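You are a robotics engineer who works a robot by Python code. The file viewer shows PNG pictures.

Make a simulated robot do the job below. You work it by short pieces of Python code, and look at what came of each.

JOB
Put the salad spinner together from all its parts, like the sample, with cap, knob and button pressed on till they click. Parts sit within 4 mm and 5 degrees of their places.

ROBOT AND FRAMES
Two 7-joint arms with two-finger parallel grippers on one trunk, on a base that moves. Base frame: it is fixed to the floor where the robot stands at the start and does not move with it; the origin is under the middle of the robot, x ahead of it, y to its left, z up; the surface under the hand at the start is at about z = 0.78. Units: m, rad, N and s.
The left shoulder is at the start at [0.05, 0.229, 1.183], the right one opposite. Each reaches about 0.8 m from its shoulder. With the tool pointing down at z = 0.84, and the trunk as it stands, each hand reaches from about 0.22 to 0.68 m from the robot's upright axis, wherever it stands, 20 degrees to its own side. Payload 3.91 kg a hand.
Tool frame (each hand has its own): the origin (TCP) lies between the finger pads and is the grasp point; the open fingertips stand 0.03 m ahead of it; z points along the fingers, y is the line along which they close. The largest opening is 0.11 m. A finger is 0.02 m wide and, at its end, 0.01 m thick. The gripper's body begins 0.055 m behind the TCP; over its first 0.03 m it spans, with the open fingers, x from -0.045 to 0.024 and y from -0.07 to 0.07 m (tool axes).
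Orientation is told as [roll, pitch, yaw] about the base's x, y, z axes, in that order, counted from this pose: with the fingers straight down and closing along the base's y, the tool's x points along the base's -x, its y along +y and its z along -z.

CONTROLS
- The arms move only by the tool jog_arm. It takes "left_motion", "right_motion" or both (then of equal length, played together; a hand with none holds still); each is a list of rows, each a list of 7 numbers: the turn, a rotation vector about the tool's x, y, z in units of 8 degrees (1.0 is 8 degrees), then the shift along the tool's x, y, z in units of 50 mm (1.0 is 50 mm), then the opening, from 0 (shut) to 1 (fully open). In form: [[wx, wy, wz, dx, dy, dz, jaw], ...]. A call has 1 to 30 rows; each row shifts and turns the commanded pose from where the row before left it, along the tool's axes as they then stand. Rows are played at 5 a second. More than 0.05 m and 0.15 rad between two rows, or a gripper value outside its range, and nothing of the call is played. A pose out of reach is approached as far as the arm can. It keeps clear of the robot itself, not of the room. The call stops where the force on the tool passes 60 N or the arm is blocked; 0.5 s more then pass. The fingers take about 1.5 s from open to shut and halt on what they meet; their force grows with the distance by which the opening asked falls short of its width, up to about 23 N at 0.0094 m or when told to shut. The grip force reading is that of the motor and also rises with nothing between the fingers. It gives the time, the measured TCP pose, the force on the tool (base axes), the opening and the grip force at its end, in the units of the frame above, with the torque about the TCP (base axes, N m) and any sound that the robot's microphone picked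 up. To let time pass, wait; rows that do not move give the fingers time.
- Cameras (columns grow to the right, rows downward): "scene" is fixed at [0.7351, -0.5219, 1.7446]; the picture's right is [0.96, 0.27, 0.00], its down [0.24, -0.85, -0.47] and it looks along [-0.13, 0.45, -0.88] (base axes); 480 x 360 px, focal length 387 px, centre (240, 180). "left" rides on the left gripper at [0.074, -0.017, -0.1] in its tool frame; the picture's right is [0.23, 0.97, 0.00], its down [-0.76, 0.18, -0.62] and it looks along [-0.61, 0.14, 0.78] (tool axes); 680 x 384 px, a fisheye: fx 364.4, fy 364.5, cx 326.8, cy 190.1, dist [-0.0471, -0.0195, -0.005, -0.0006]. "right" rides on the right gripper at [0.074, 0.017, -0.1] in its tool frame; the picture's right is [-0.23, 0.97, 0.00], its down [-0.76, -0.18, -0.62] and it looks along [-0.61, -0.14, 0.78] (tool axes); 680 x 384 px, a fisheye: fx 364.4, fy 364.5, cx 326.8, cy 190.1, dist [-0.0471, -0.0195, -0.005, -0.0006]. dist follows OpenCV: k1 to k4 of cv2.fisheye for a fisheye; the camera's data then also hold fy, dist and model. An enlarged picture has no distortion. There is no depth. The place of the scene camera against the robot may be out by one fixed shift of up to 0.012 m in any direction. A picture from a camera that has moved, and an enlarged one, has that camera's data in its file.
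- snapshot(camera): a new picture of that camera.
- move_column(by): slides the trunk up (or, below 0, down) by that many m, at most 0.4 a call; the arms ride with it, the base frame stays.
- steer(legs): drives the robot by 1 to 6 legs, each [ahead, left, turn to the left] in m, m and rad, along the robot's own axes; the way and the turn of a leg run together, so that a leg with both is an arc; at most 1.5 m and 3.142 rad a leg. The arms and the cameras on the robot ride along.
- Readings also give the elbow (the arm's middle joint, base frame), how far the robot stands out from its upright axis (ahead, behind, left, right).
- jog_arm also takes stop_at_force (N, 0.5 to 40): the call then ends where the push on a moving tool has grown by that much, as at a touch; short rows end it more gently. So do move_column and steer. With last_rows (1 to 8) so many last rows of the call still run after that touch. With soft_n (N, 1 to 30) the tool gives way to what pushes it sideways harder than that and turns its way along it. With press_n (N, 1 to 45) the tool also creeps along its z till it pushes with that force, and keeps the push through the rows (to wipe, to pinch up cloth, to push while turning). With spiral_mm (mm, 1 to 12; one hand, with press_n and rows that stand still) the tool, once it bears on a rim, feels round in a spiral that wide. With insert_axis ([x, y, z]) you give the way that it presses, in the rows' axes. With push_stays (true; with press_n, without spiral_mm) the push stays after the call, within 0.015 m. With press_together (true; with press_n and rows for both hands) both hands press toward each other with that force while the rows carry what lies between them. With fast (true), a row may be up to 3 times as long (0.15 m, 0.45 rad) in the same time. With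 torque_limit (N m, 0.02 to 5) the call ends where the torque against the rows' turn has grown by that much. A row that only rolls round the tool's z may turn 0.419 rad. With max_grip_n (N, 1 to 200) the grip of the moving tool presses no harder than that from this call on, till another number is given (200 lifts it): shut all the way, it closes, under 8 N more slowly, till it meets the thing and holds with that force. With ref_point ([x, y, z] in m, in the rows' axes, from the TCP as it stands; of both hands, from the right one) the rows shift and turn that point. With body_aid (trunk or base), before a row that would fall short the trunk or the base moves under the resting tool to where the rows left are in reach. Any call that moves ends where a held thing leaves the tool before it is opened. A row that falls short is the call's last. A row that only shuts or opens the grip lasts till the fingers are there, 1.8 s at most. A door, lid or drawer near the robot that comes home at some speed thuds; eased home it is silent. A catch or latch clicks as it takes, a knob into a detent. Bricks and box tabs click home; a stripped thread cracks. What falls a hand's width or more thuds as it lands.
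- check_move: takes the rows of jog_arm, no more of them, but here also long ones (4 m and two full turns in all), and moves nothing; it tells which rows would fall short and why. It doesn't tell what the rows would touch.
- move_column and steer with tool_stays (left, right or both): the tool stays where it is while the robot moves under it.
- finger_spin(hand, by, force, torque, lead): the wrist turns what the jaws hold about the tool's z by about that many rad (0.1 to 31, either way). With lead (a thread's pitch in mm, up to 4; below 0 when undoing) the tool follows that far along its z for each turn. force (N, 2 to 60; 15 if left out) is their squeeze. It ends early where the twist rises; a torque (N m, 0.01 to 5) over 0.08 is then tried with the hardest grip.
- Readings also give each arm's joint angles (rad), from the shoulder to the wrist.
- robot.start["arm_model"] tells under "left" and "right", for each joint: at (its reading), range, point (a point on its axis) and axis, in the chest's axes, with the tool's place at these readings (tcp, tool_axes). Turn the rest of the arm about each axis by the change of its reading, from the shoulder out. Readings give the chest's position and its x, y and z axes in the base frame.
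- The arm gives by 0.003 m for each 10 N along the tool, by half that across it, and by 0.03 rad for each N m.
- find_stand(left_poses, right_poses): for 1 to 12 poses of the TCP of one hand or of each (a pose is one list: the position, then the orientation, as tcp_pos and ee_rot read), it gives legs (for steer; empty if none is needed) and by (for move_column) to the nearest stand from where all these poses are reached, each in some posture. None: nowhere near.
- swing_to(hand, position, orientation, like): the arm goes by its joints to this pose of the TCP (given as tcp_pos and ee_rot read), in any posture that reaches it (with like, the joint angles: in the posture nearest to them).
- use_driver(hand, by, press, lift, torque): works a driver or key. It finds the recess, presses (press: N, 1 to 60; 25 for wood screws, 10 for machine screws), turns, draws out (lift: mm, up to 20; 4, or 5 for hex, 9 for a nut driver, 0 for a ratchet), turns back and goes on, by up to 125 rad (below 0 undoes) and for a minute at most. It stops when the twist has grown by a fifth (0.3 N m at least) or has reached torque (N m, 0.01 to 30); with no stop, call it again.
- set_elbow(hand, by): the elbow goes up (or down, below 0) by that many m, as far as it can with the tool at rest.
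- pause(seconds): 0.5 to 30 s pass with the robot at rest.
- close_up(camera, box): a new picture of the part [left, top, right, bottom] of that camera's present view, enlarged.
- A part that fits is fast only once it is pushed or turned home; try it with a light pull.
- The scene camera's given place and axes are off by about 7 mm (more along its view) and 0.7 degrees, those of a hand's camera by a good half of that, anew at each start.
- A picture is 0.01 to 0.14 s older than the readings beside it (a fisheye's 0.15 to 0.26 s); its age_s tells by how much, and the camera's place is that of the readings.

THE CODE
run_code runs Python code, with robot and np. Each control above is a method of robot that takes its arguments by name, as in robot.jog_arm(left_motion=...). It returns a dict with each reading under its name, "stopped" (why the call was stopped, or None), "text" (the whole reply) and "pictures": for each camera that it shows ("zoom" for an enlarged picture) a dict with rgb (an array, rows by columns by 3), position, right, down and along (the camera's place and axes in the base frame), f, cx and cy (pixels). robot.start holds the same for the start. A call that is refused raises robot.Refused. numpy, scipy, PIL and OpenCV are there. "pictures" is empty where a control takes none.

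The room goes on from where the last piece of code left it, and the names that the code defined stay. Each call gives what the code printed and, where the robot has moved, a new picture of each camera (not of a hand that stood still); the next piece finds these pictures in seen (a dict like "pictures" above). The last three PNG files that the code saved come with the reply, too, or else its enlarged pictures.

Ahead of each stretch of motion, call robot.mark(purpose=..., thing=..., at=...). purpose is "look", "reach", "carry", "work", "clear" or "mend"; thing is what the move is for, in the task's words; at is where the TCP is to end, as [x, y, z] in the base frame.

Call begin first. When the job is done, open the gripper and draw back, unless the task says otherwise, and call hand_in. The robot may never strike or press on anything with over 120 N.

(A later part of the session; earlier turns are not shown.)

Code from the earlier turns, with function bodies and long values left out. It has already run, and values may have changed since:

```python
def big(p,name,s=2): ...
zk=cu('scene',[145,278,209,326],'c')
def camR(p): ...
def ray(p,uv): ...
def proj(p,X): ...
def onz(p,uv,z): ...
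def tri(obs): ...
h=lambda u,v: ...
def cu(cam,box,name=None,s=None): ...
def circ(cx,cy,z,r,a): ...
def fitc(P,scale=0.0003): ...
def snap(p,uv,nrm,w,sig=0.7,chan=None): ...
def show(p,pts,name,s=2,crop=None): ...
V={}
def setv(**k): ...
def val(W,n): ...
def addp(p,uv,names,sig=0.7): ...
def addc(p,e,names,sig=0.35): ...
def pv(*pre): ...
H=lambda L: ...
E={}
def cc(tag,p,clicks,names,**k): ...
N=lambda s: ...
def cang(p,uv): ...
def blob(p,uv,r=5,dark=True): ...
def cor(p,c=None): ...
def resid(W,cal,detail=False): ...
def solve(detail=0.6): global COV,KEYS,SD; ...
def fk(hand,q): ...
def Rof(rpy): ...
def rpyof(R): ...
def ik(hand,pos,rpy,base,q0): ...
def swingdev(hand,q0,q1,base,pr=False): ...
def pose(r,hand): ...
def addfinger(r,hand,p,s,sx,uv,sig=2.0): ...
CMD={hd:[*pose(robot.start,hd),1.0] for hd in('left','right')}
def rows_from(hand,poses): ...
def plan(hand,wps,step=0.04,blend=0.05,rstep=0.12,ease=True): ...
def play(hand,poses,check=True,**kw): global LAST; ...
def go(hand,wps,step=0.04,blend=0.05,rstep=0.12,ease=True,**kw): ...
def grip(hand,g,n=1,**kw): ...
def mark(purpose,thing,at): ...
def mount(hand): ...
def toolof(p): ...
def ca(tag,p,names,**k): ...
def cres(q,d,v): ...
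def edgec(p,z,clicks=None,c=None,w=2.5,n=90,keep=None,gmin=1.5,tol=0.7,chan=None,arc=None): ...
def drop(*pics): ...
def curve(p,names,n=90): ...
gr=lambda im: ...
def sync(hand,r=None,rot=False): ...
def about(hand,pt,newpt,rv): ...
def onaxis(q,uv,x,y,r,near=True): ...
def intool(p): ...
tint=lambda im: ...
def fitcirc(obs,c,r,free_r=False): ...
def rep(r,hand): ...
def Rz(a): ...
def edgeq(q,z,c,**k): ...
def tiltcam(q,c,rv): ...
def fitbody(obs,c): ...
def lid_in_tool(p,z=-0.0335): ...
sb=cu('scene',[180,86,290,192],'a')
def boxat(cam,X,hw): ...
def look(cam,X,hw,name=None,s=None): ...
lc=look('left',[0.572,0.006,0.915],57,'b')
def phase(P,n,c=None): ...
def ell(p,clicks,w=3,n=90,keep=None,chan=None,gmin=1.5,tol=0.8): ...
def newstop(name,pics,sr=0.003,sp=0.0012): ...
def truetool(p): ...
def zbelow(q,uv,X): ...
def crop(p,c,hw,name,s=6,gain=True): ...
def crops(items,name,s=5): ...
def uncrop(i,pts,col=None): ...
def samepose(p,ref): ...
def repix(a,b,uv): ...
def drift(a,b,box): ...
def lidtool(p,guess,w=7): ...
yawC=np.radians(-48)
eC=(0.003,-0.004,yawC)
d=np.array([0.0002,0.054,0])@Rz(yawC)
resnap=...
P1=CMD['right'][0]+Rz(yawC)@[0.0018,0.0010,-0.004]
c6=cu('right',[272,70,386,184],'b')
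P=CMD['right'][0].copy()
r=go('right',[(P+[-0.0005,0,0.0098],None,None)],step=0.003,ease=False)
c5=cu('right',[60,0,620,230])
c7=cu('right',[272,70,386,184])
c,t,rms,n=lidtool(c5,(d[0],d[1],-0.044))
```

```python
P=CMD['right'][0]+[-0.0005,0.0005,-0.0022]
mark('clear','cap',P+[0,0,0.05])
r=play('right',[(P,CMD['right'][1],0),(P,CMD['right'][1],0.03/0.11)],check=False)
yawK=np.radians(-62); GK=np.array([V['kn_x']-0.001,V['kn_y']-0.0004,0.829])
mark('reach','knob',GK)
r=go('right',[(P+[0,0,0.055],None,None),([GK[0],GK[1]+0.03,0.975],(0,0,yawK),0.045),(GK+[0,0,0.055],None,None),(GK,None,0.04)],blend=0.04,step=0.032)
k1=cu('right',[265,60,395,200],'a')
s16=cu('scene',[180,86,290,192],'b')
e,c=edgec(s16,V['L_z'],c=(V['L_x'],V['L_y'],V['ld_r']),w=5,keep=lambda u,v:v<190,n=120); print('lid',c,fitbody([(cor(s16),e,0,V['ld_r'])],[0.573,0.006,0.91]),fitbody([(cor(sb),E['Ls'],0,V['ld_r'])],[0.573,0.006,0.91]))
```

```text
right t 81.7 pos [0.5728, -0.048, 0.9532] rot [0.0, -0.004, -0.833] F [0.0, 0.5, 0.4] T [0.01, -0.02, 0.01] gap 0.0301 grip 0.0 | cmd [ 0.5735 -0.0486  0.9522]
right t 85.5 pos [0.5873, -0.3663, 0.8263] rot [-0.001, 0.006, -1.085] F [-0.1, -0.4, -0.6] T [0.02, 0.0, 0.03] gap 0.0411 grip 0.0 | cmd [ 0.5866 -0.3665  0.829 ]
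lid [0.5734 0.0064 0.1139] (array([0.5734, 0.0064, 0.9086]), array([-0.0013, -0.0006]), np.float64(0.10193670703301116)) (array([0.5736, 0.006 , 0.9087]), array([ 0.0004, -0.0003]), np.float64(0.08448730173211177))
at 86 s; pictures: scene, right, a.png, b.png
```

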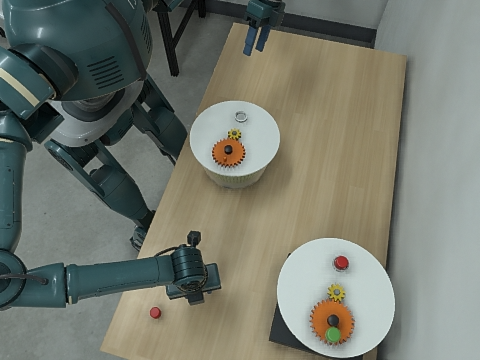

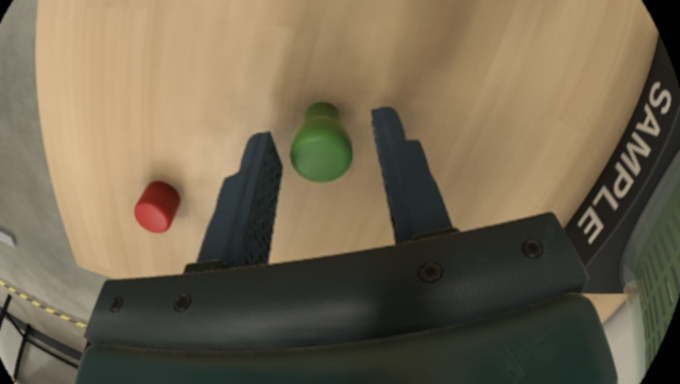

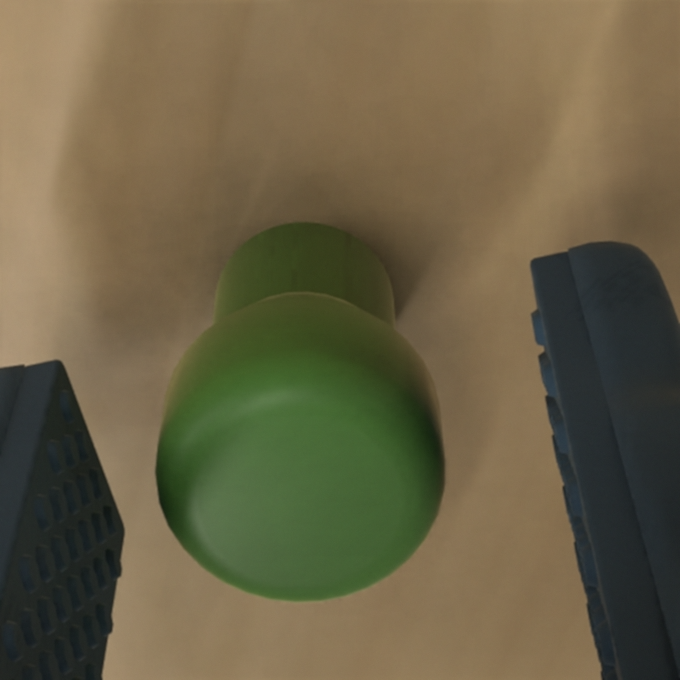

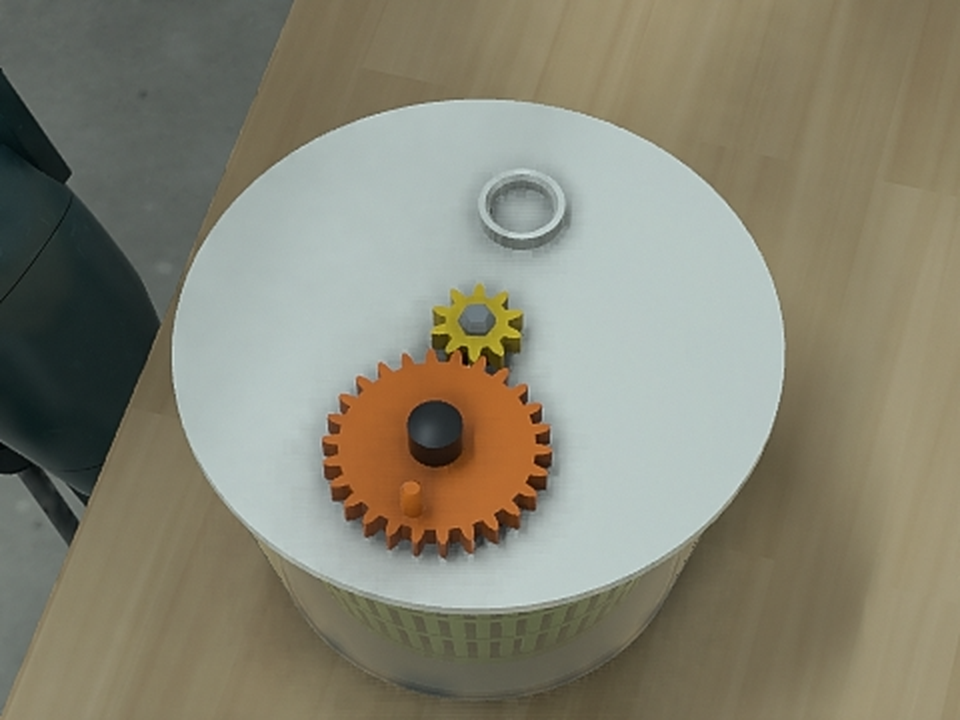

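```python
q=intool(k1); ek=np.array([(217,298),(232,258),(262,232),(304,222),(350,233),(381,263),(393,300)],float)
print('stem base',fitc(onz(q,ek,-0.048),1)[0],'top',onz(q,(299,497),-0.014))
r=grip('right',0)
k2=cu('right',[265,60,395,200],'a'); kb=cu('right',[105,150,215,260],'b')
s17=look('scene',[V['H_x'],V['H_y']-0.06,0.925],30,'c'); lm=look('left',[V['H_x'],V['H_y']-0.06,0.93],42)
```

```text
stem base [-0.0009 -0.0009  0.0088] top [-0.0005 -0.0013 -0.014 ]
right t 86.3 pos [0.5872, -0.3661, 0.8266] rot [-0.002, -0.003, -1.084] F [0.13, 0.0, 0.02] T [0.03, -0.03, 0.0] gap 0.0235 grip 22.9 | cmd [ 0.5866 -0.3665  0.829 ]
at 86 s; pictures: scene, right, a.png, b.png, c.png
```

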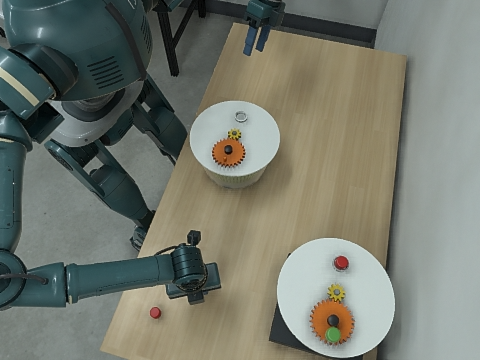

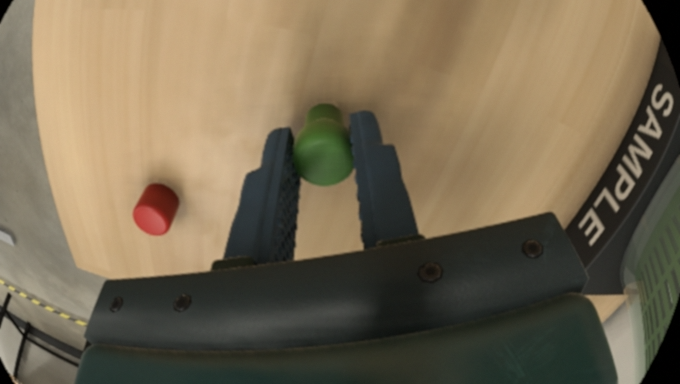

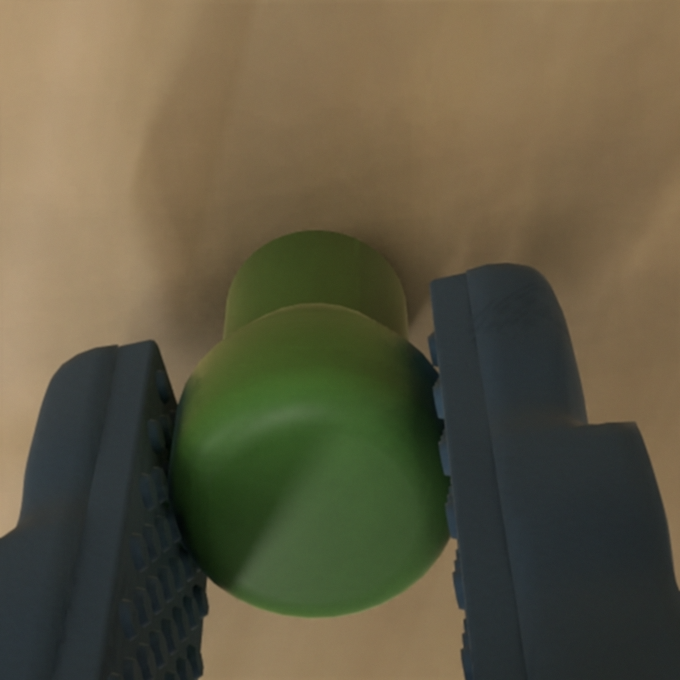

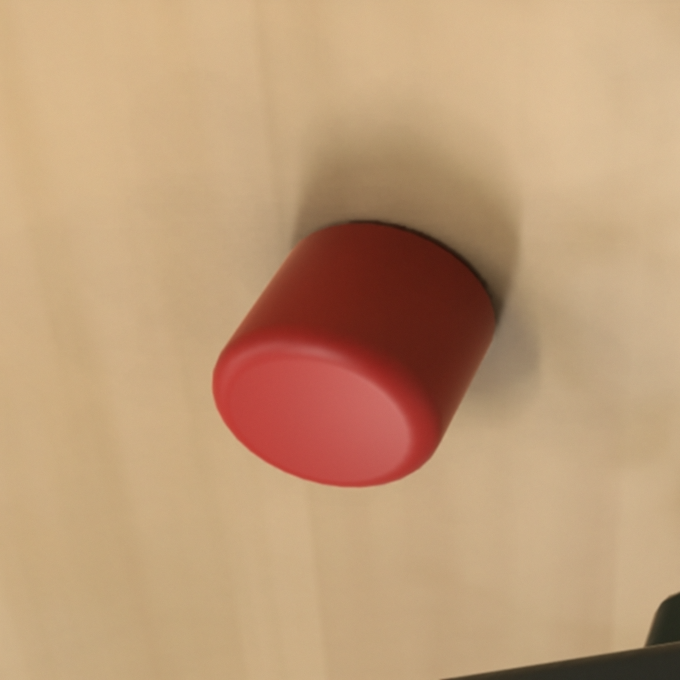

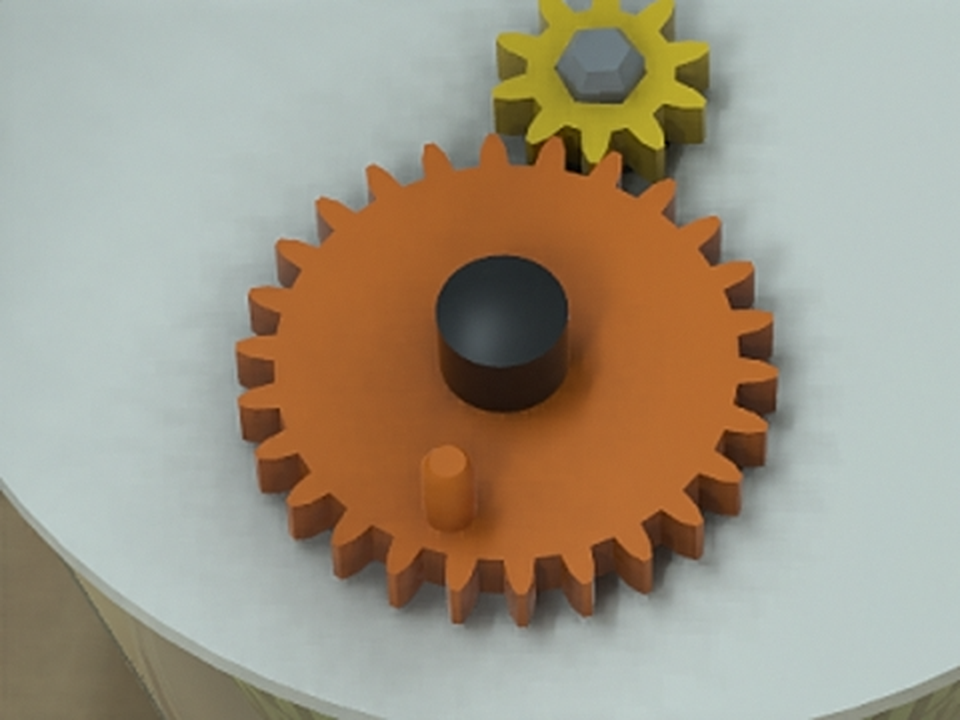

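```python
PG=onz(cor(s17),h(448,463),0.934); CT=onz(cor(s17),h(502,310),0.933); print(PG,CT,PG-CT)
SK_=np.r_[np.array([0.5732,-0.0482])+(PG-CT)[:2],0.968]; print(SK_)
eK=(0.003,-0.004,yawK)
mark('carry','knob',SK_)
r=go('right',[(GK+[0,0,0.17],None,None),(SK_+[0,0,0.055],eK,None),(SK_+[0,0,0.0225],None,None)],blend=0.06,step=0.035)
k3=cu('right',[60,0,620,230]); k4=cu('right',[245,0,435,190],'a')
ln=look('left',[V['H_x'],V['H_y']-0.06,0.935],42,'b'); s18=look('scene',[V['H_x'],V['H_y']-0.07,0.935],30,'c')
```

```text
[ 0.5734 -0.0766  0.934 ] [ 0.5733 -0.0481  0.933 ] [ 0.0001 -0.0285  0.001 ]
[ 0.5733 -0.0767  0.968 ]
right t 89.7 pos [0.5725, -0.0781, 0.9884] rot [-0.004, -0.004, -1.084] F [0.7, 1.2, -0.9] T [-0.02, 0.0, 0.02] gap 0.0235 grip 23.3 | cmd [ 0.5733 -0.0767  0.9905]
at 90 s; pictures: scene, right, a.png, b.png, c.png
```

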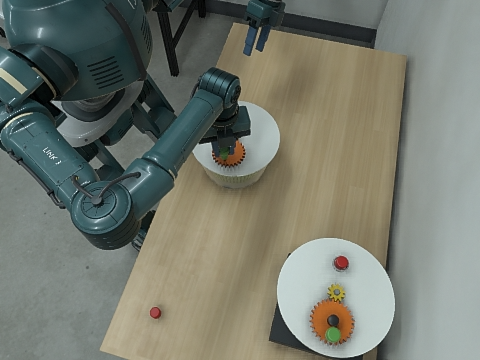

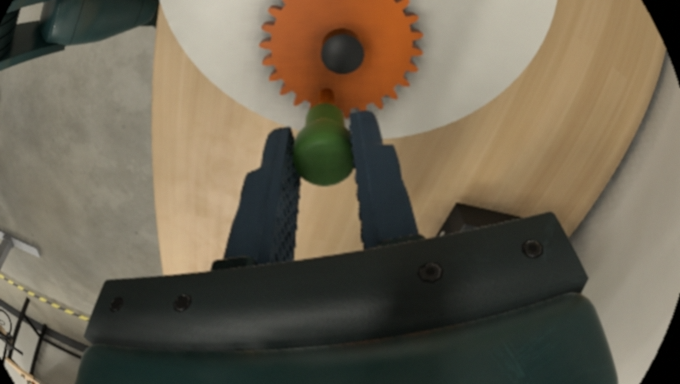

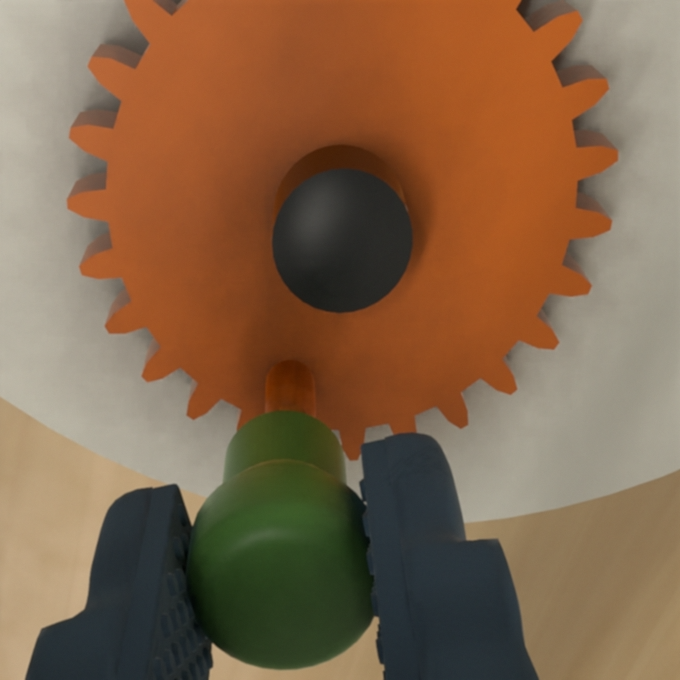

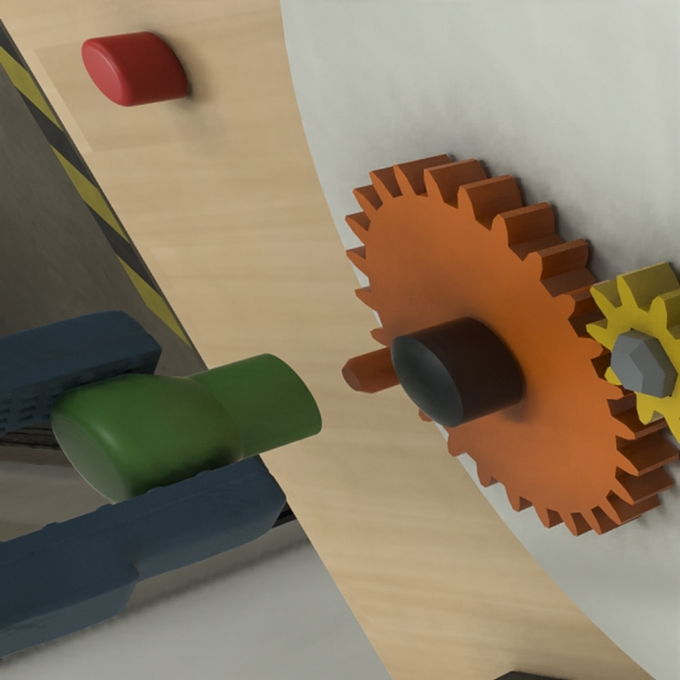

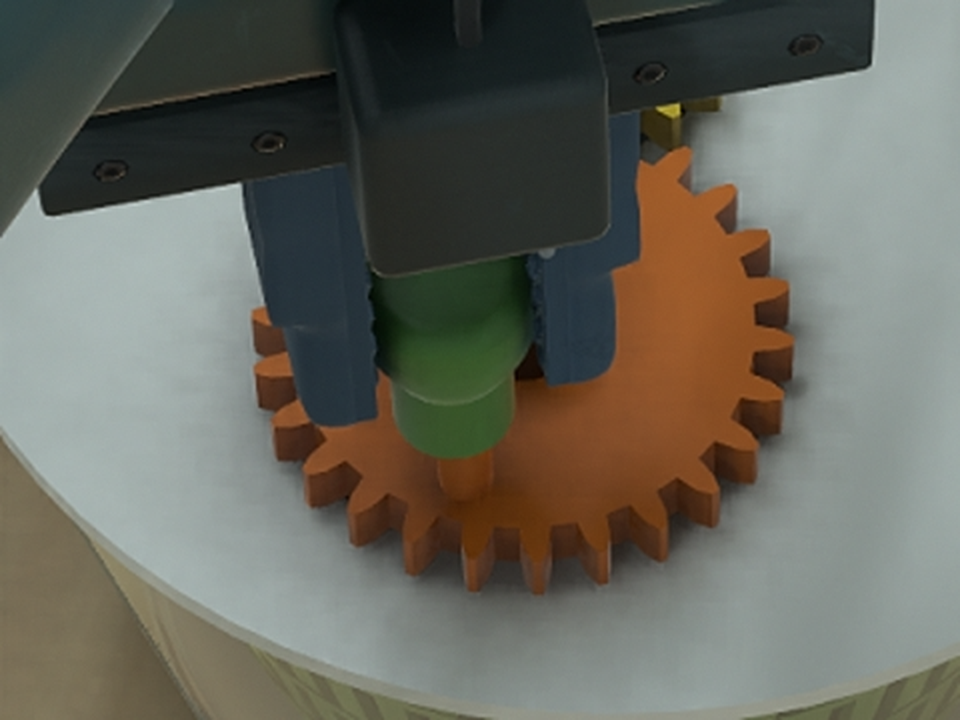

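```python
ql=cor(samepose(ln,lc)); qs=cor(s18)
el_=np.array([(270,354),(291,368),(310,392),(320,412),(321,427)],float); es=H([(394,412),(408,442),(455,458),(495,445),(514,410)])
for k in range(3):
    A,rm=fitcirc([(ql,el_),(qs,es)],np.array([0.573,-0.076,0.942]),0.0088,free_r=True); print('knob bottom',A,rm)
    el_=resnap(ql,A,(25,185),chan=gr); es=resnap(qs,A,(-150,10),chan=gr)
B,eb=tri([(ql,(351.5,377.5)),(cor(s17),h(448,463))]); print('peg top',B,eb,'shift',(B-A[:3]),'tool',(B-A[:3])@Rz(yawK))
A2,rm=fitcirc([(ql,np.array([(189,377),(210,391),(228,413),(240,438),(241,455)],float)),(qs,H([(397,376),(415,396),(450,404),(485,395),(508,375)]))],np.array([0.573,-0.076,0.956]),A[3],free_r=True); print('neck',A2,rm)
q=intool(k4); tp=np.array([(581,22),(608,87),(618,157),(611,226),(589,290),(556,347),(513,392),(464,427),(353,459),(190,416),(144,378),(106,328),(80,269),(67,203),(69,134),(90,63)],float)
cg,rm=fitcirc([(q,tp)],np.array([-0.025,0.013,-0.071]),0.0413); print('gear',cg,rm)
pb=onz(q,[(266,380),(273,366),(290,360),(308,367),(315,381)],cg[2]); print('peg base',fitc(pb,1)[0])
zk_=cg[2]+0.014+A[2]-B[2]; print('knob base',zk_,fitc(onz(intool(k2),[(226,306),(241,266),(272,240),(316,230),(362,241),(393,271),(406,308)],zk_),1)[0])
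d=np.array([0.0,0.082,0])@Rz(yawK); c,t,rms,n=lidtool(k3,(d[0],d[1],cg[2]-0.011)); print('lid',c-d,t,rms,n)
```

```text
knob bottom [ 0.5723 -0.077   0.941   0.0089] 5.425487268039467
knob bottom [ 0.5722 -0.077   0.9409  0.0088] 0.9276021126602512
knob bottom [ 0.5722 -0.077   0.9408  0.0089] 0.6761367410072464
peg top [ 0.5741 -0.0767  0.9344] [0.6211 0.6211] shift [ 0.0019  0.0002 -0.0064] tool [ 0.0007  0.0018 -0.0064]
neck [ 0.5724 -0.0765  0.9565  0.0093] 5.708443849251067
gear [-0.0262  0.0148 -0.0734  0.0413] 0.7514000869995031
peg base [-0.0015  0.0012  0.0041]
knob base -0.05295706111656162 [ 0.0029 -0.0007  0.0093]
lid [-0.0033  0.0014 -0.0835] [ 0.0076 -0.0114] 0.15849892522786618 81
at 90 s; pictures: none, as the robot has not moved
```

```python
k3b=cu('right',[60,0,620,230]); k4b=cu('right',[245,0,435,190],'a')
print(k3['age_s'],k4['age_s'],k3b['age_s'])
c,t,rms,n=lidtool(k3b,(d[0],d[1],-0.082)); print('lid',c-d,t,rms,n)
print(drift(k4,k4b,(40,40,640,350)))
```

```text
0.224 0.224 0.224
lid [-0.0033  0.0017 -0.0835] [ 0.0034 -0.0104] 0.14046996687814317 81
(array([0., 0.]), np.float32(0.99636817))
at 90 s; pictures: a.png
```

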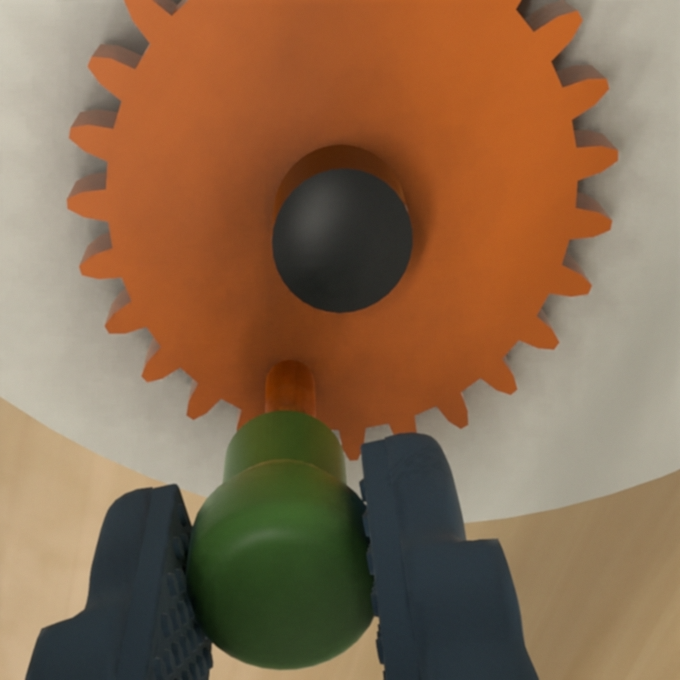

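```python
r=robot.pause(seconds=0.5); LAST=r; rep(r,'right')
k3b=cu('right',[60,0,620,230]); k4b=cu('right',[245,0,435,190],'a')
c,t,rms,n=lidtool(k3b,(d[0],d[1],-0.081)); print('lid',c-d,t,rms,n)
ln2=look('left',[V['H_x'],V['H_y']-0.06,0.935],42); s19=look('scene',[V['H_x'],V['H_y']-0.07,0.935],30)
dv,sc=drift(ln,ln2,(335,200,600,500)); print(dv,sc)
ql=cor(samepose(ln2,lc)); qs=cor(s19)
for k in range(4):
    el_=resnap(ql,A,(30,180),chan=gr,w=8 if k==0 else 2); es=resnap(qs,A,(-150,10),chan=gr,w=4 if k==0 else 2)
    A,rm=fitcirc([(ql,el_),(qs,es)],A[:3],0.0089,free_r=True)
print('knob bottom',A,rm)
B,eb=tri([(ql,repix(ln,ln2,(351.5,377.5))+dv),(cor(s17),h(448,463))]); print('peg top',B,eb,'shift',(B-A[:3]),'tool',(B-A[:3])@Rz(yawK))
```

```text
right t 90.2 pos [0.5726, -0.0783, 0.9887] rot [-0.001, -0.003, -1.085] F [-0.05, -0.1, 0.21] T [0.01, 0.0, 0.0] gap 0.0235 grip 23.0 | cmd [ 0.5733 -0.0767  0.9905]
lid [-0.0026  0.002  -0.0797] [ 0.0009 -0.0093] 0.16656368633461682 77
[-0.2 -0.3] 0.9883852
knob bottom [ 0.5724 -0.0776  0.9416  0.0089] 0.6466489243414953
peg top [ 0.574  -0.0767  0.9344] [0.5871 0.5871] shift [ 0.0016  0.0009 -0.0072] tool [ 0.      0.0018 -0.0072]
at 90 s; pictures: scene, a.png
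```

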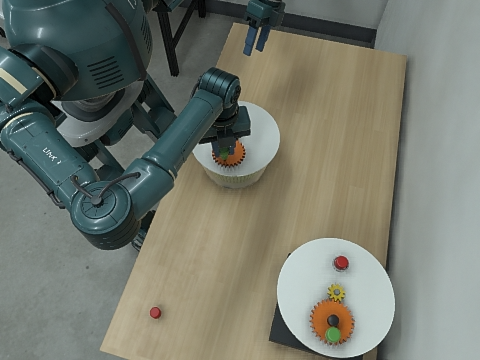

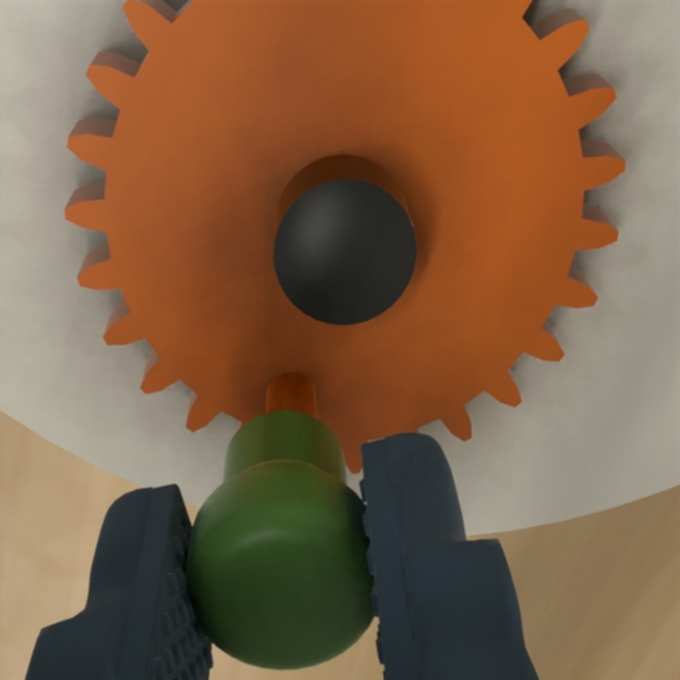

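```python
P1=CMD['right'][0]+Rz(yawK)@[0.0,0.0017,-0.004]
mark('carry','knob',P1+[0,0,-0.017])
r=go('right',[(P1,None,None),(P1+[0,0,-0.018],None,None)],step=0.0028,blend=0.002,stop_at_force=5)
lo=look('left',[V['H_x'],V['H_y']-0.06,0.935],42,'a'); s20=look('scene',[V['H_x'],V['H_y']-0.07,0.935],30,'b',1); k5=cu('right',[60,0,620,230])
c,t,rms,n=lidtool(k5,(d[0]-0.002,d[1],-0.0797+0.9887-r['right_tcp_pos'][2])); print('lid',c-d,t,rms,n)
```

```text
right t 92.7 pos [0.5741, -0.077, 0.9686] rot [0.004, -0.005, -1.084] F [-1.6, -1.3, 0.8] T [-0.08, 0.09, -0.04] gap 0.0235 grip 22.9 | cmd [ 0.5748 -0.0759  0.9685]
lid [-0.0025 -0.0016 -0.0587] [ 0.0104 -0.0152] 0.1573972145248943 74
at 93 s; pictures: scene, right, a.png, b.png
```

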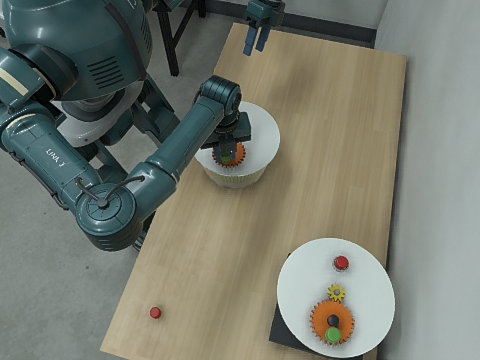

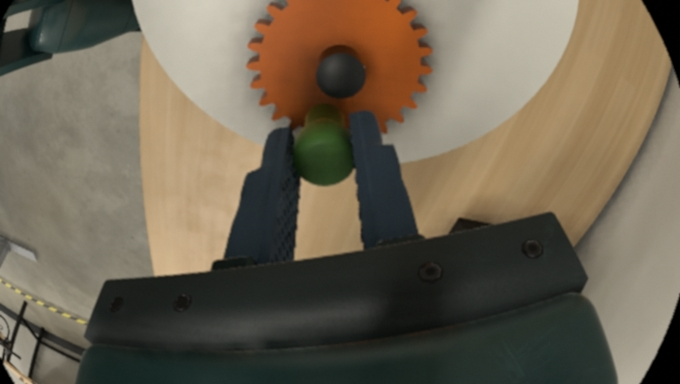

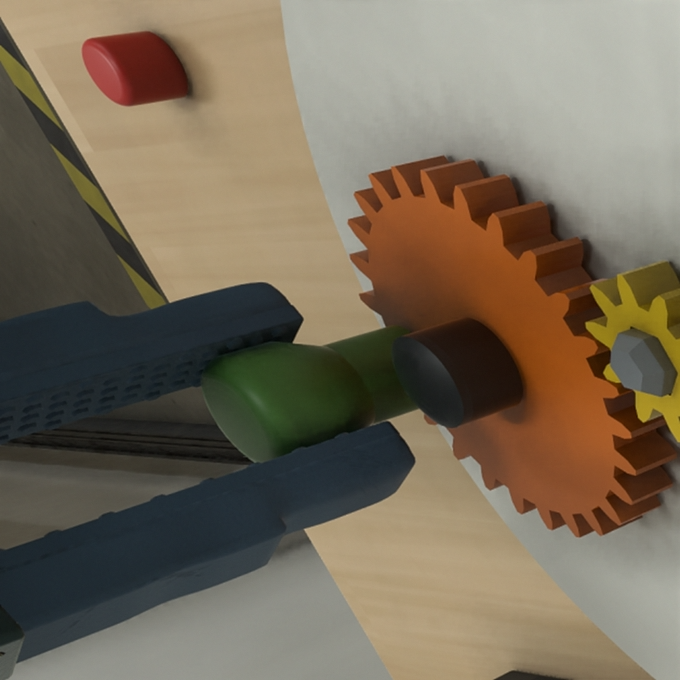

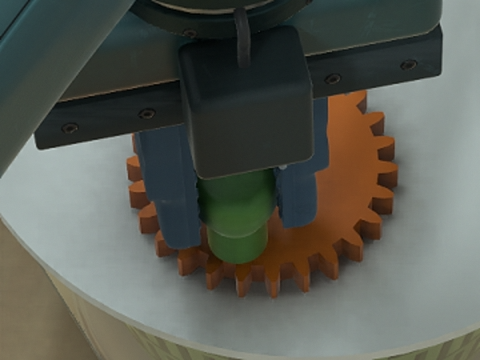

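```python
P=CMD['right'][0].copy()
mark('work','knob',P+[0,0,-0.003])
r=go('right',[(P+[-0.0009,-0.0003,-0.0115],None,None)],step=0.0015,ease=False,stop_at_force=24)
lo=look('left',[V['H_x'],V['H_y']-0.06,0.935],42,'a'); s20=look('scene',[V['H_x'],V['H_y']-0.07,0.935],30,'b',1); k5=cu('right',[60,0,620,230])
c,t,rms,n=lidtool(k5,(d[0]-0.002,d[1],-0.0797+0.9887-r['right_tcp_pos'][2])); print('lid',c-d,t,rms,n)
```

```text
right t 94.8 pos [0.5729, -0.0757, 0.967] rot [0.007, -0.007, -1.082] F [-2.5, -5.2, 22.6] T [-0.09, 0.12, 0.01] gap 0.0235 grip 23.4 | cmd [ 0.5739 -0.0762  0.957 ]
   > heard: snap
lid [-0.0031 -0.0008 -0.057 ] [-0.002  -0.0091] 0.1695930934778199 72
at 95 s; pictures: scene, a.png, b.png
```

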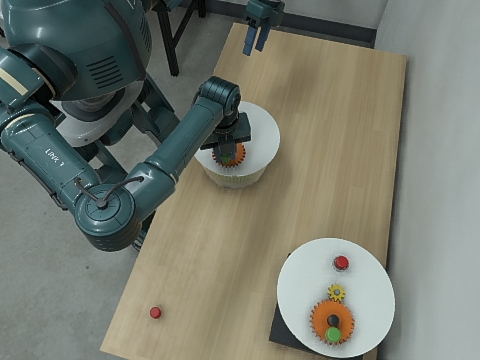

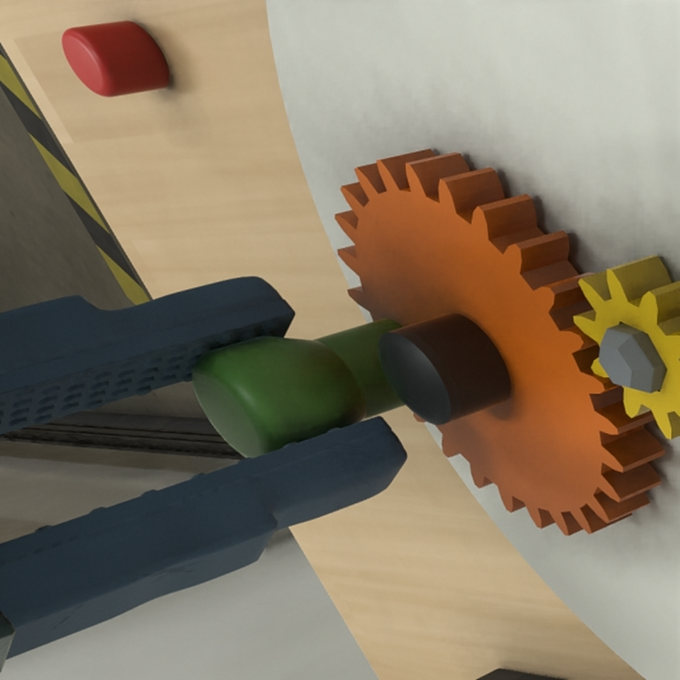

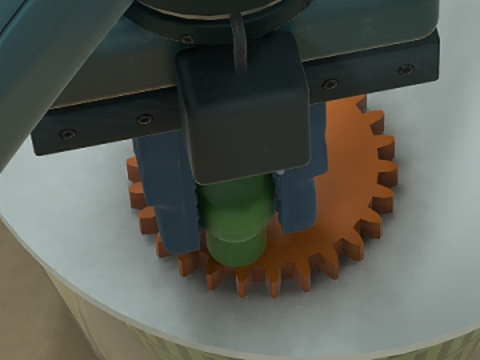

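```python
P=CMD['right'][0].copy()
mark('work','knob',P+[0,0,0.0128])
ps=plan('right',[(P+[-0.0003,-0.0003,0.0128],None,None)],step=0.0035,ease=False)
r=play('right',ps+ps[-1:]*2)
k5=cu('right',[60,0,620,230]); c,t,rms,n=lidtool(k5,(d[0]-0.002,d[1],-0.057)); print('lid',c-d,t,rms,n,'under knob',c[2]+t[1]*d[0]-t[0]*d[1])
s20=look('scene',[V['H_x'],V['H_y']-0.07,0.935],30,'b',1)
```

```text
right t 96.0 pos [0.5744, -0.0769, 0.9674] rot [0.004, -0.007, -1.084] F [-0.03, 0.08, -2.28] T [-0.06, 0.0, -0.01] gap 0.0235 grip 23.1 | cmd [ 0.5736 -0.0765  0.9698]
lid [-0.003  -0.0013 -0.058 ] [ 0.0053 -0.0141] 0.1694632772256434 73 under knob -0.05717528254462245
at 96 s; pictures: scene, b.png
```

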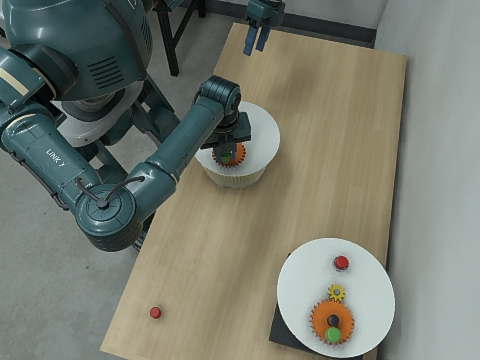

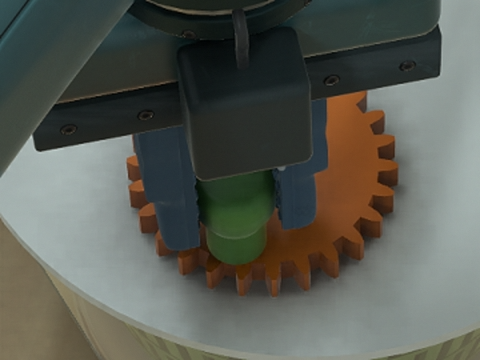

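```python
P=CMD['right'][0]+[0,0,-0.0017]
mark('clear','knob',P+[0,0,0.05])
r=play('right',[(P,CMD['right'][1],0),(P,CMD['right'][1],0.035/0.11)],check=False)
yawB=np.radians(-32); GB=np.array([V['bt_x']-0.001,V['bt_y']-0.0004,0.823])
mark('reach','button',GB)
ps=plan('right',[(P+[0,0,0.055],None,None),([GB[0]+0.005,GB[1]+0.03,0.97],(0,0,yawB),0.045),(GB+[0,0,0.055],None,None),(GB,None,0.04)],blend=0.04,step=0.034)
r=play('right',ps+ps[-1:])
u1=cu('right',[265,60,395,200],'a')
s21=cu('scene',[180,86,290,192],'b')
e,c=edgec(s21,V['L_z'],c=(V['L_x'],V['L_y'],V['ld_r']),w=5,keep=lambda u,v:v<190,n=120); print('lid',c,fitbody([(cor(s21),e,0,V['ld_r'])],[0.573,0.006,0.91]))
```

```text
right t 96.7 pos [0.5729, -0.0767, 0.9679] rot [0.004, -0.007, -1.084] F [-0.3, 0.9, 0.2] T [-0.01, 0.02, 0.0] gap 0.0356 grip 0.1 | cmd [ 0.5736 -0.0765  0.9681]
right t 100.8 pos [0.506, -0.4344, 0.8227] rot [-0.003, 0.002, -0.556] F [-0.3, -0.3, 0.3] T [-0.01, 0.03, -0.03] gap 0.0401 grip 0.0 | cmd [ 0.5076 -0.4364  0.823 ]
lid [0.5734 0.0062 0.1139] (array([0.5734, 0.0062, 0.9085]), array([-0.0012, -0.0005]), np.float64(0.09772331212391797))
at 101 s; pictures: scene, right, a.png, b.png
```

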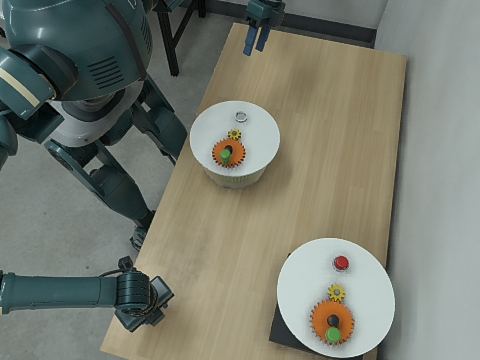

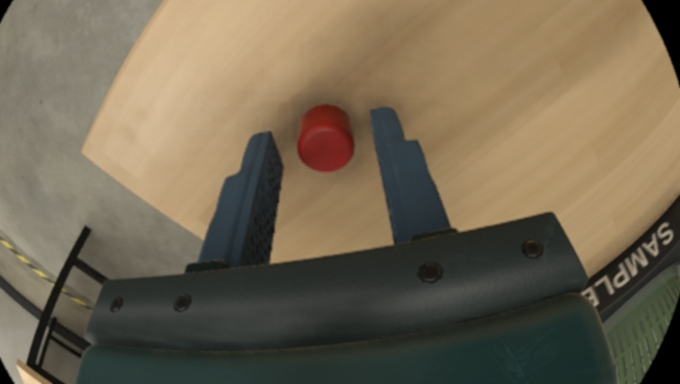

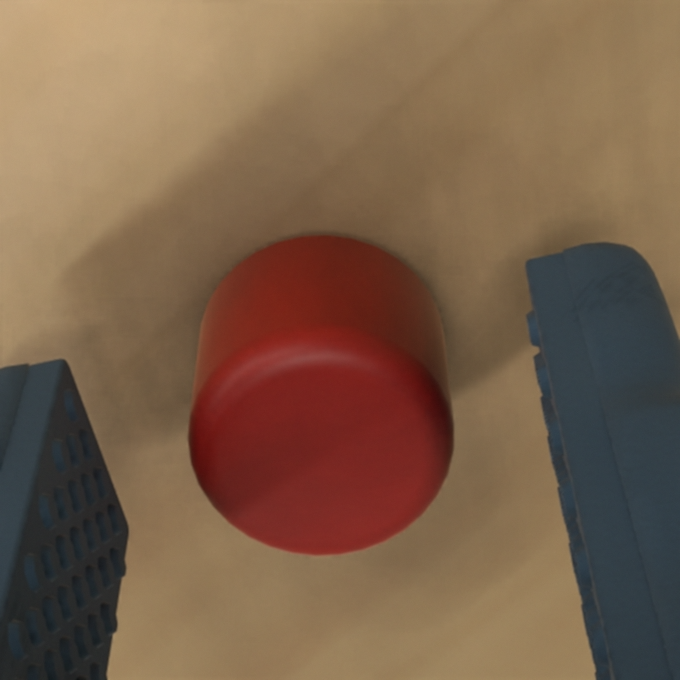

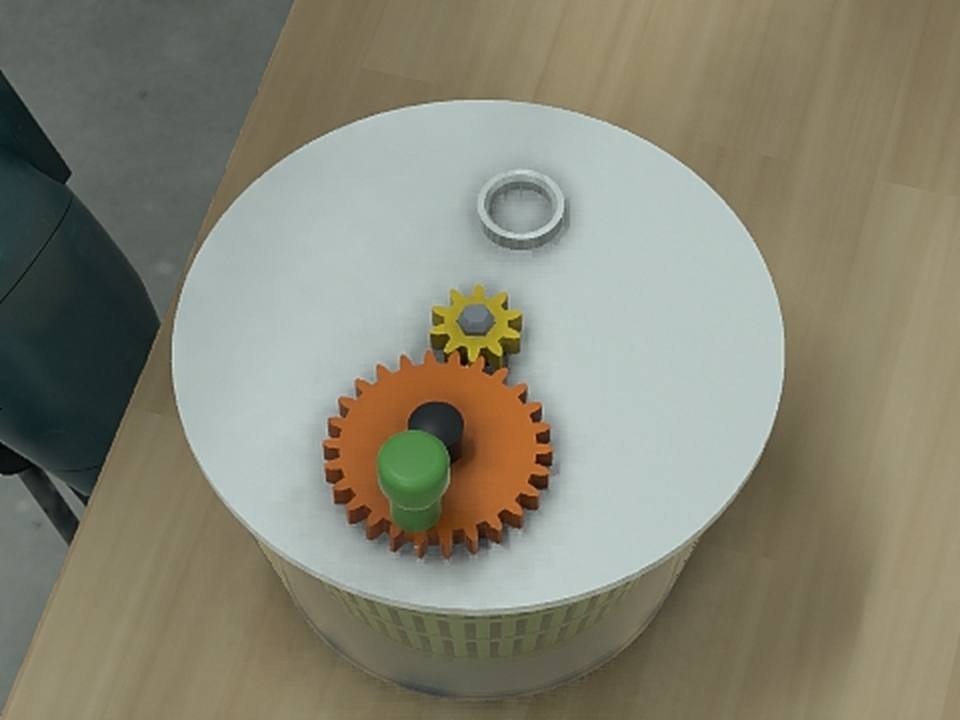

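```python
q=intool(u1); rd=lambda im:im[...,0]-1.5*im[...,1]
eb,cb=edgeq(q,-0.044,fitc(onz(q,[(203,318),(225,278),(265,247),(320,236),(375,247),(415,278),(440,320)],-0.044),1)[0],w=3,arc=(100,235),n=40,chan=rd); print('bottom at z=-0.044',cb)
print('top',fitc(onz(q,[(189,440),(205,495),(255,539),(321,555),(388,539),(438,495),(454,440)],-0.026),1)[0])
print('from above',fitc(onz(cor(zk),H([(70,520),(95,462),(155,433),(205,455)]),V['bt_z']-0.002),1)[0],V['bt_z']-V['tz'],toolof(u1)[0])
e,cr=edgec(s21,0.9162,clicks=H([(478,204),(521,168),(565,205),(522,239)]),w=1.5); print('ring',cr)
```

```text
bottom at z=-0.044 [0.0023 0.     0.0122]
top [ 0.0024 -0.      0.012 ]
from above [ 0.5082 -0.4359  0.0117] 0.019241756176619162 [ 0.5086 -0.4366  0.8232]
ring [0.5734 0.0655 0.0164]
at 101 s; pictures: none, as the robot has not moved
```

```python
r=grip('right',0)
assert 0.021<r['right_finger_gap']<0.026
SB=np.r_[np.array([cr[0],cr[1]])-(Rz(yawB)@[0.0018,0,0])[:2],0.823+0.9435-0.8135-0.001]; print(SB)
mark('carry','button',SB)
eB=(0,-0.002,yawB)
ps=plan('right',[(GB+[0,0,0.205],None,None),(np.r_[SB[:2],1.03],eB,None),(SB+[0,0,0.017],None,None)],blend=0.08,step=0.037)
r=play('right',ps+ps[-1:]*2)
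u2=cu('right',[60,0,620,230]); u3=cu('right',[265,50,395,190],'a')
lp_=look('left',[cr[0],cr[1],0.925],50,'b'); s22=look('scene',[cr[0],cr[1],0.925],30,'c')
```

```text
right t 101.6 pos [0.5059, -0.4347, 0.8227] rot [-0.003, 0.002, -0.556] F [-0.16, -0.17, -0.21] T [-0.02, 0.02, 0.0] gap 0.0219 grip 22.8 | cmd [ 0.5076 -0.4364  0.823 ]
[0.5719 0.0664 0.952 ]
right t 106.5 pos [0.5735, 0.0686, 0.969] rot [-0.001, -0.004, -0.556] F [-0.4, 0.39, -0.05] T [0.04, 0.01, -0.01] gap 0.0219 grip 23.1 | cmd [0.5719 0.0664 0.969 ]
at 107 s; pictures: scene, right, a.png, b.png, c.png
```

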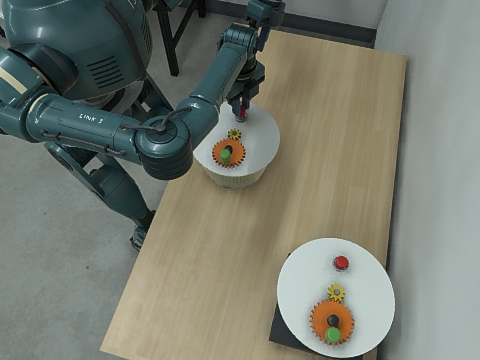

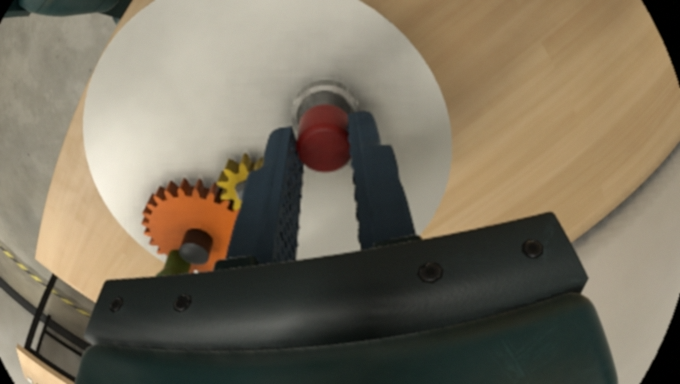

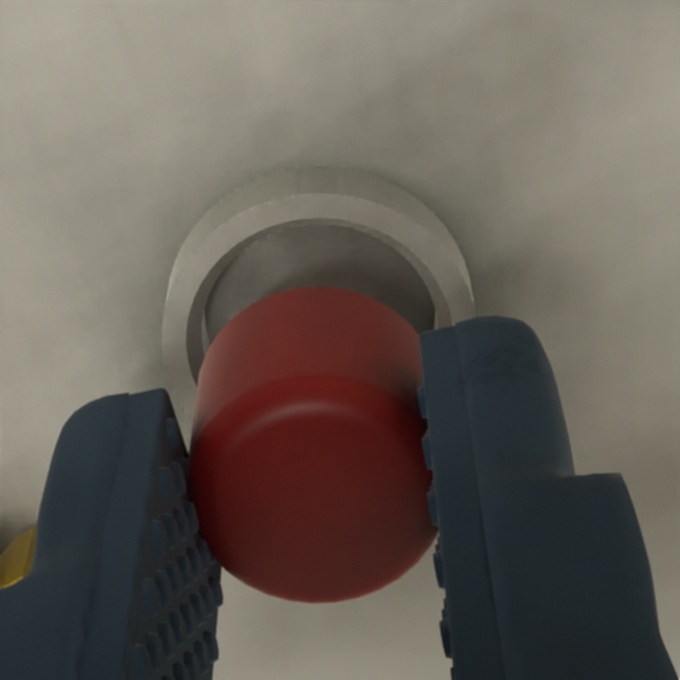

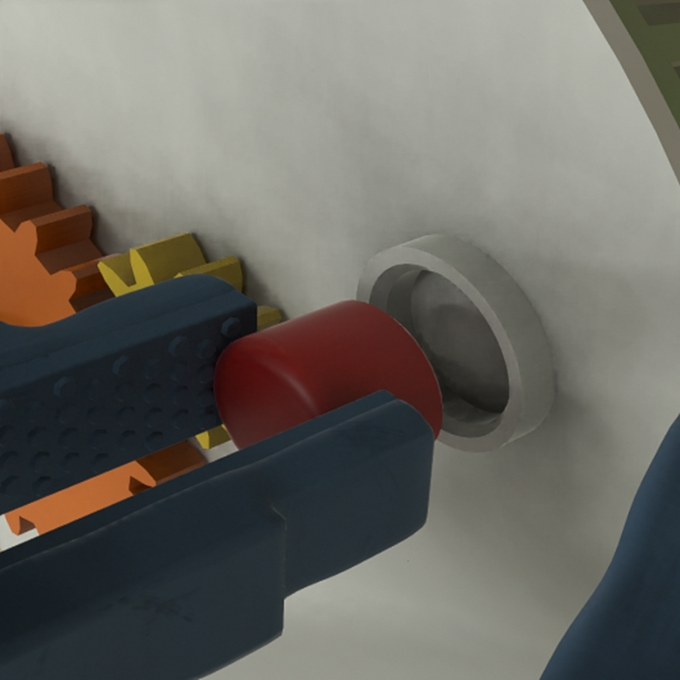

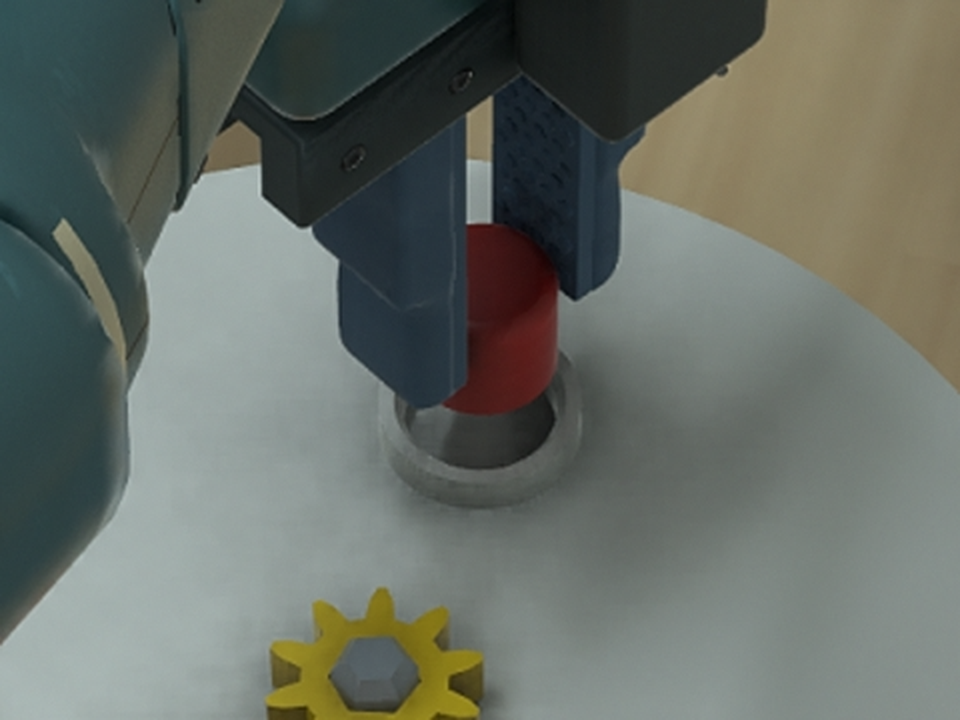

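```python
ql=cor(samepose(lp_,lc)); qs=cor(s22)
el_=np.array([(358,300),(390,316),(420,351),(439,392),(441,425)],float); es=H([(450,408),(485,414),(520,407),(546,386),(558,352)])
for k in range(3):
    A,rm=fitcirc([(ql,el_),(qs,es)],np.array([0.574,0.066,0.926]),0.0115,free_r=True)
    el_=resnap(ql,A,(30,180),chan=rd,w=3); es=resnap(qs,A,(-105,5),chan=rd)
print('button bottom',A,rm)
rl=np.array([(370,300),(377,275),(405,263),(445,278),(480,314),(503,355),(510,395),(498,427),(470,437),(447,431)],float); rs_=H([(394,412),(405,440),(440,463),(480,469),(525,459),(555,432),(565,402)])
B,rm=fitcirc([(ql,rl),(qs,rs_)],np.array([0.574,0.066,0.917]),0.014,free_r=True); print('socket mouth',B,rm,'shift',(B-A)[:3],'tool',(B-A)[:3]@Rz(yawB))
d=np.array([0,-0.0595,0])@Rz(yawB); c,t,rms,n=lidtool(u2,(d[0],d[1],-0.06)); print('lid',c-d,t,rms,n)
q=intool(u3); zr_=c[2]+0.0075
print('mouth',fitc(onz(q,[(187,335),(197,288),(225,252),(268,226),(318,218),(370,228),(415,255),(444,293),(452,320),(194,378)],zr_),1)[0])
print('button',fitc(onz(q,[(203,365),(225,325),(262,299),(315,287),(368,298),(405,320)],zr_+A[2]-B[2]),1)[0],zr_+A[2]-B[2])
```

```text
button bottom [0.5739 0.065  0.9288 0.0119] 0.4491583841704701
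socket mouth [0.5737 0.0649 0.9173 0.0138] 1.138161353872401 shift [-0.0002 -0.0001 -0.0115] tool [-0.0001 -0.0002 -0.0115]
lid [ 0.0013  0.     -0.0606] [-0.0016  0.002 ] 0.2189934524467994 96
mouth [0.0009 0.0001 0.0139]
button [ 0.0008 -0.0001  0.0118] -0.04165649376004721
at 107 s; pictures: none, as the robot has not moved
```

```python
P1=CMD['right'][0].copy()
mark('carry','button',P1+[0,0,-0.018])
r=go('right',[(P1+[0,0,-0.0195],None,None)],step=0.003,stop_at_force=5)
lq=look('left',[cr[0],cr[1],0.925],50,'a'); u4=cu('right',[60,0,620,230])
c,t,rms,n=lidtool(u4,(d[0],d[1],-0.0606+0.969-r['right_tcp_pos'][2])); print('lid',c-d,t,rms,n)
```

```text
right t 109.0 pos [0.5711, 0.0657, 0.9513] rot [-0.001, -0.004, -0.556] F [0.8, 0.4, 0.5] T [0.02, 0.0, 0.02] gap 0.0219 grip 22.8 | cmd [0.5711 0.0657 0.9513]
   > heard: snap
   > stopped in row 9 (right hand): the force on the tool changed by as much as was asked; the commanded pose now lies on the row's line, as far along as the tool got
lid [ 0.0015 -0.0001 -0.0433] [-0.0016  0.0018] 0.15185036887185746 78
at 109 s; pictures: scene, right, a.png
```

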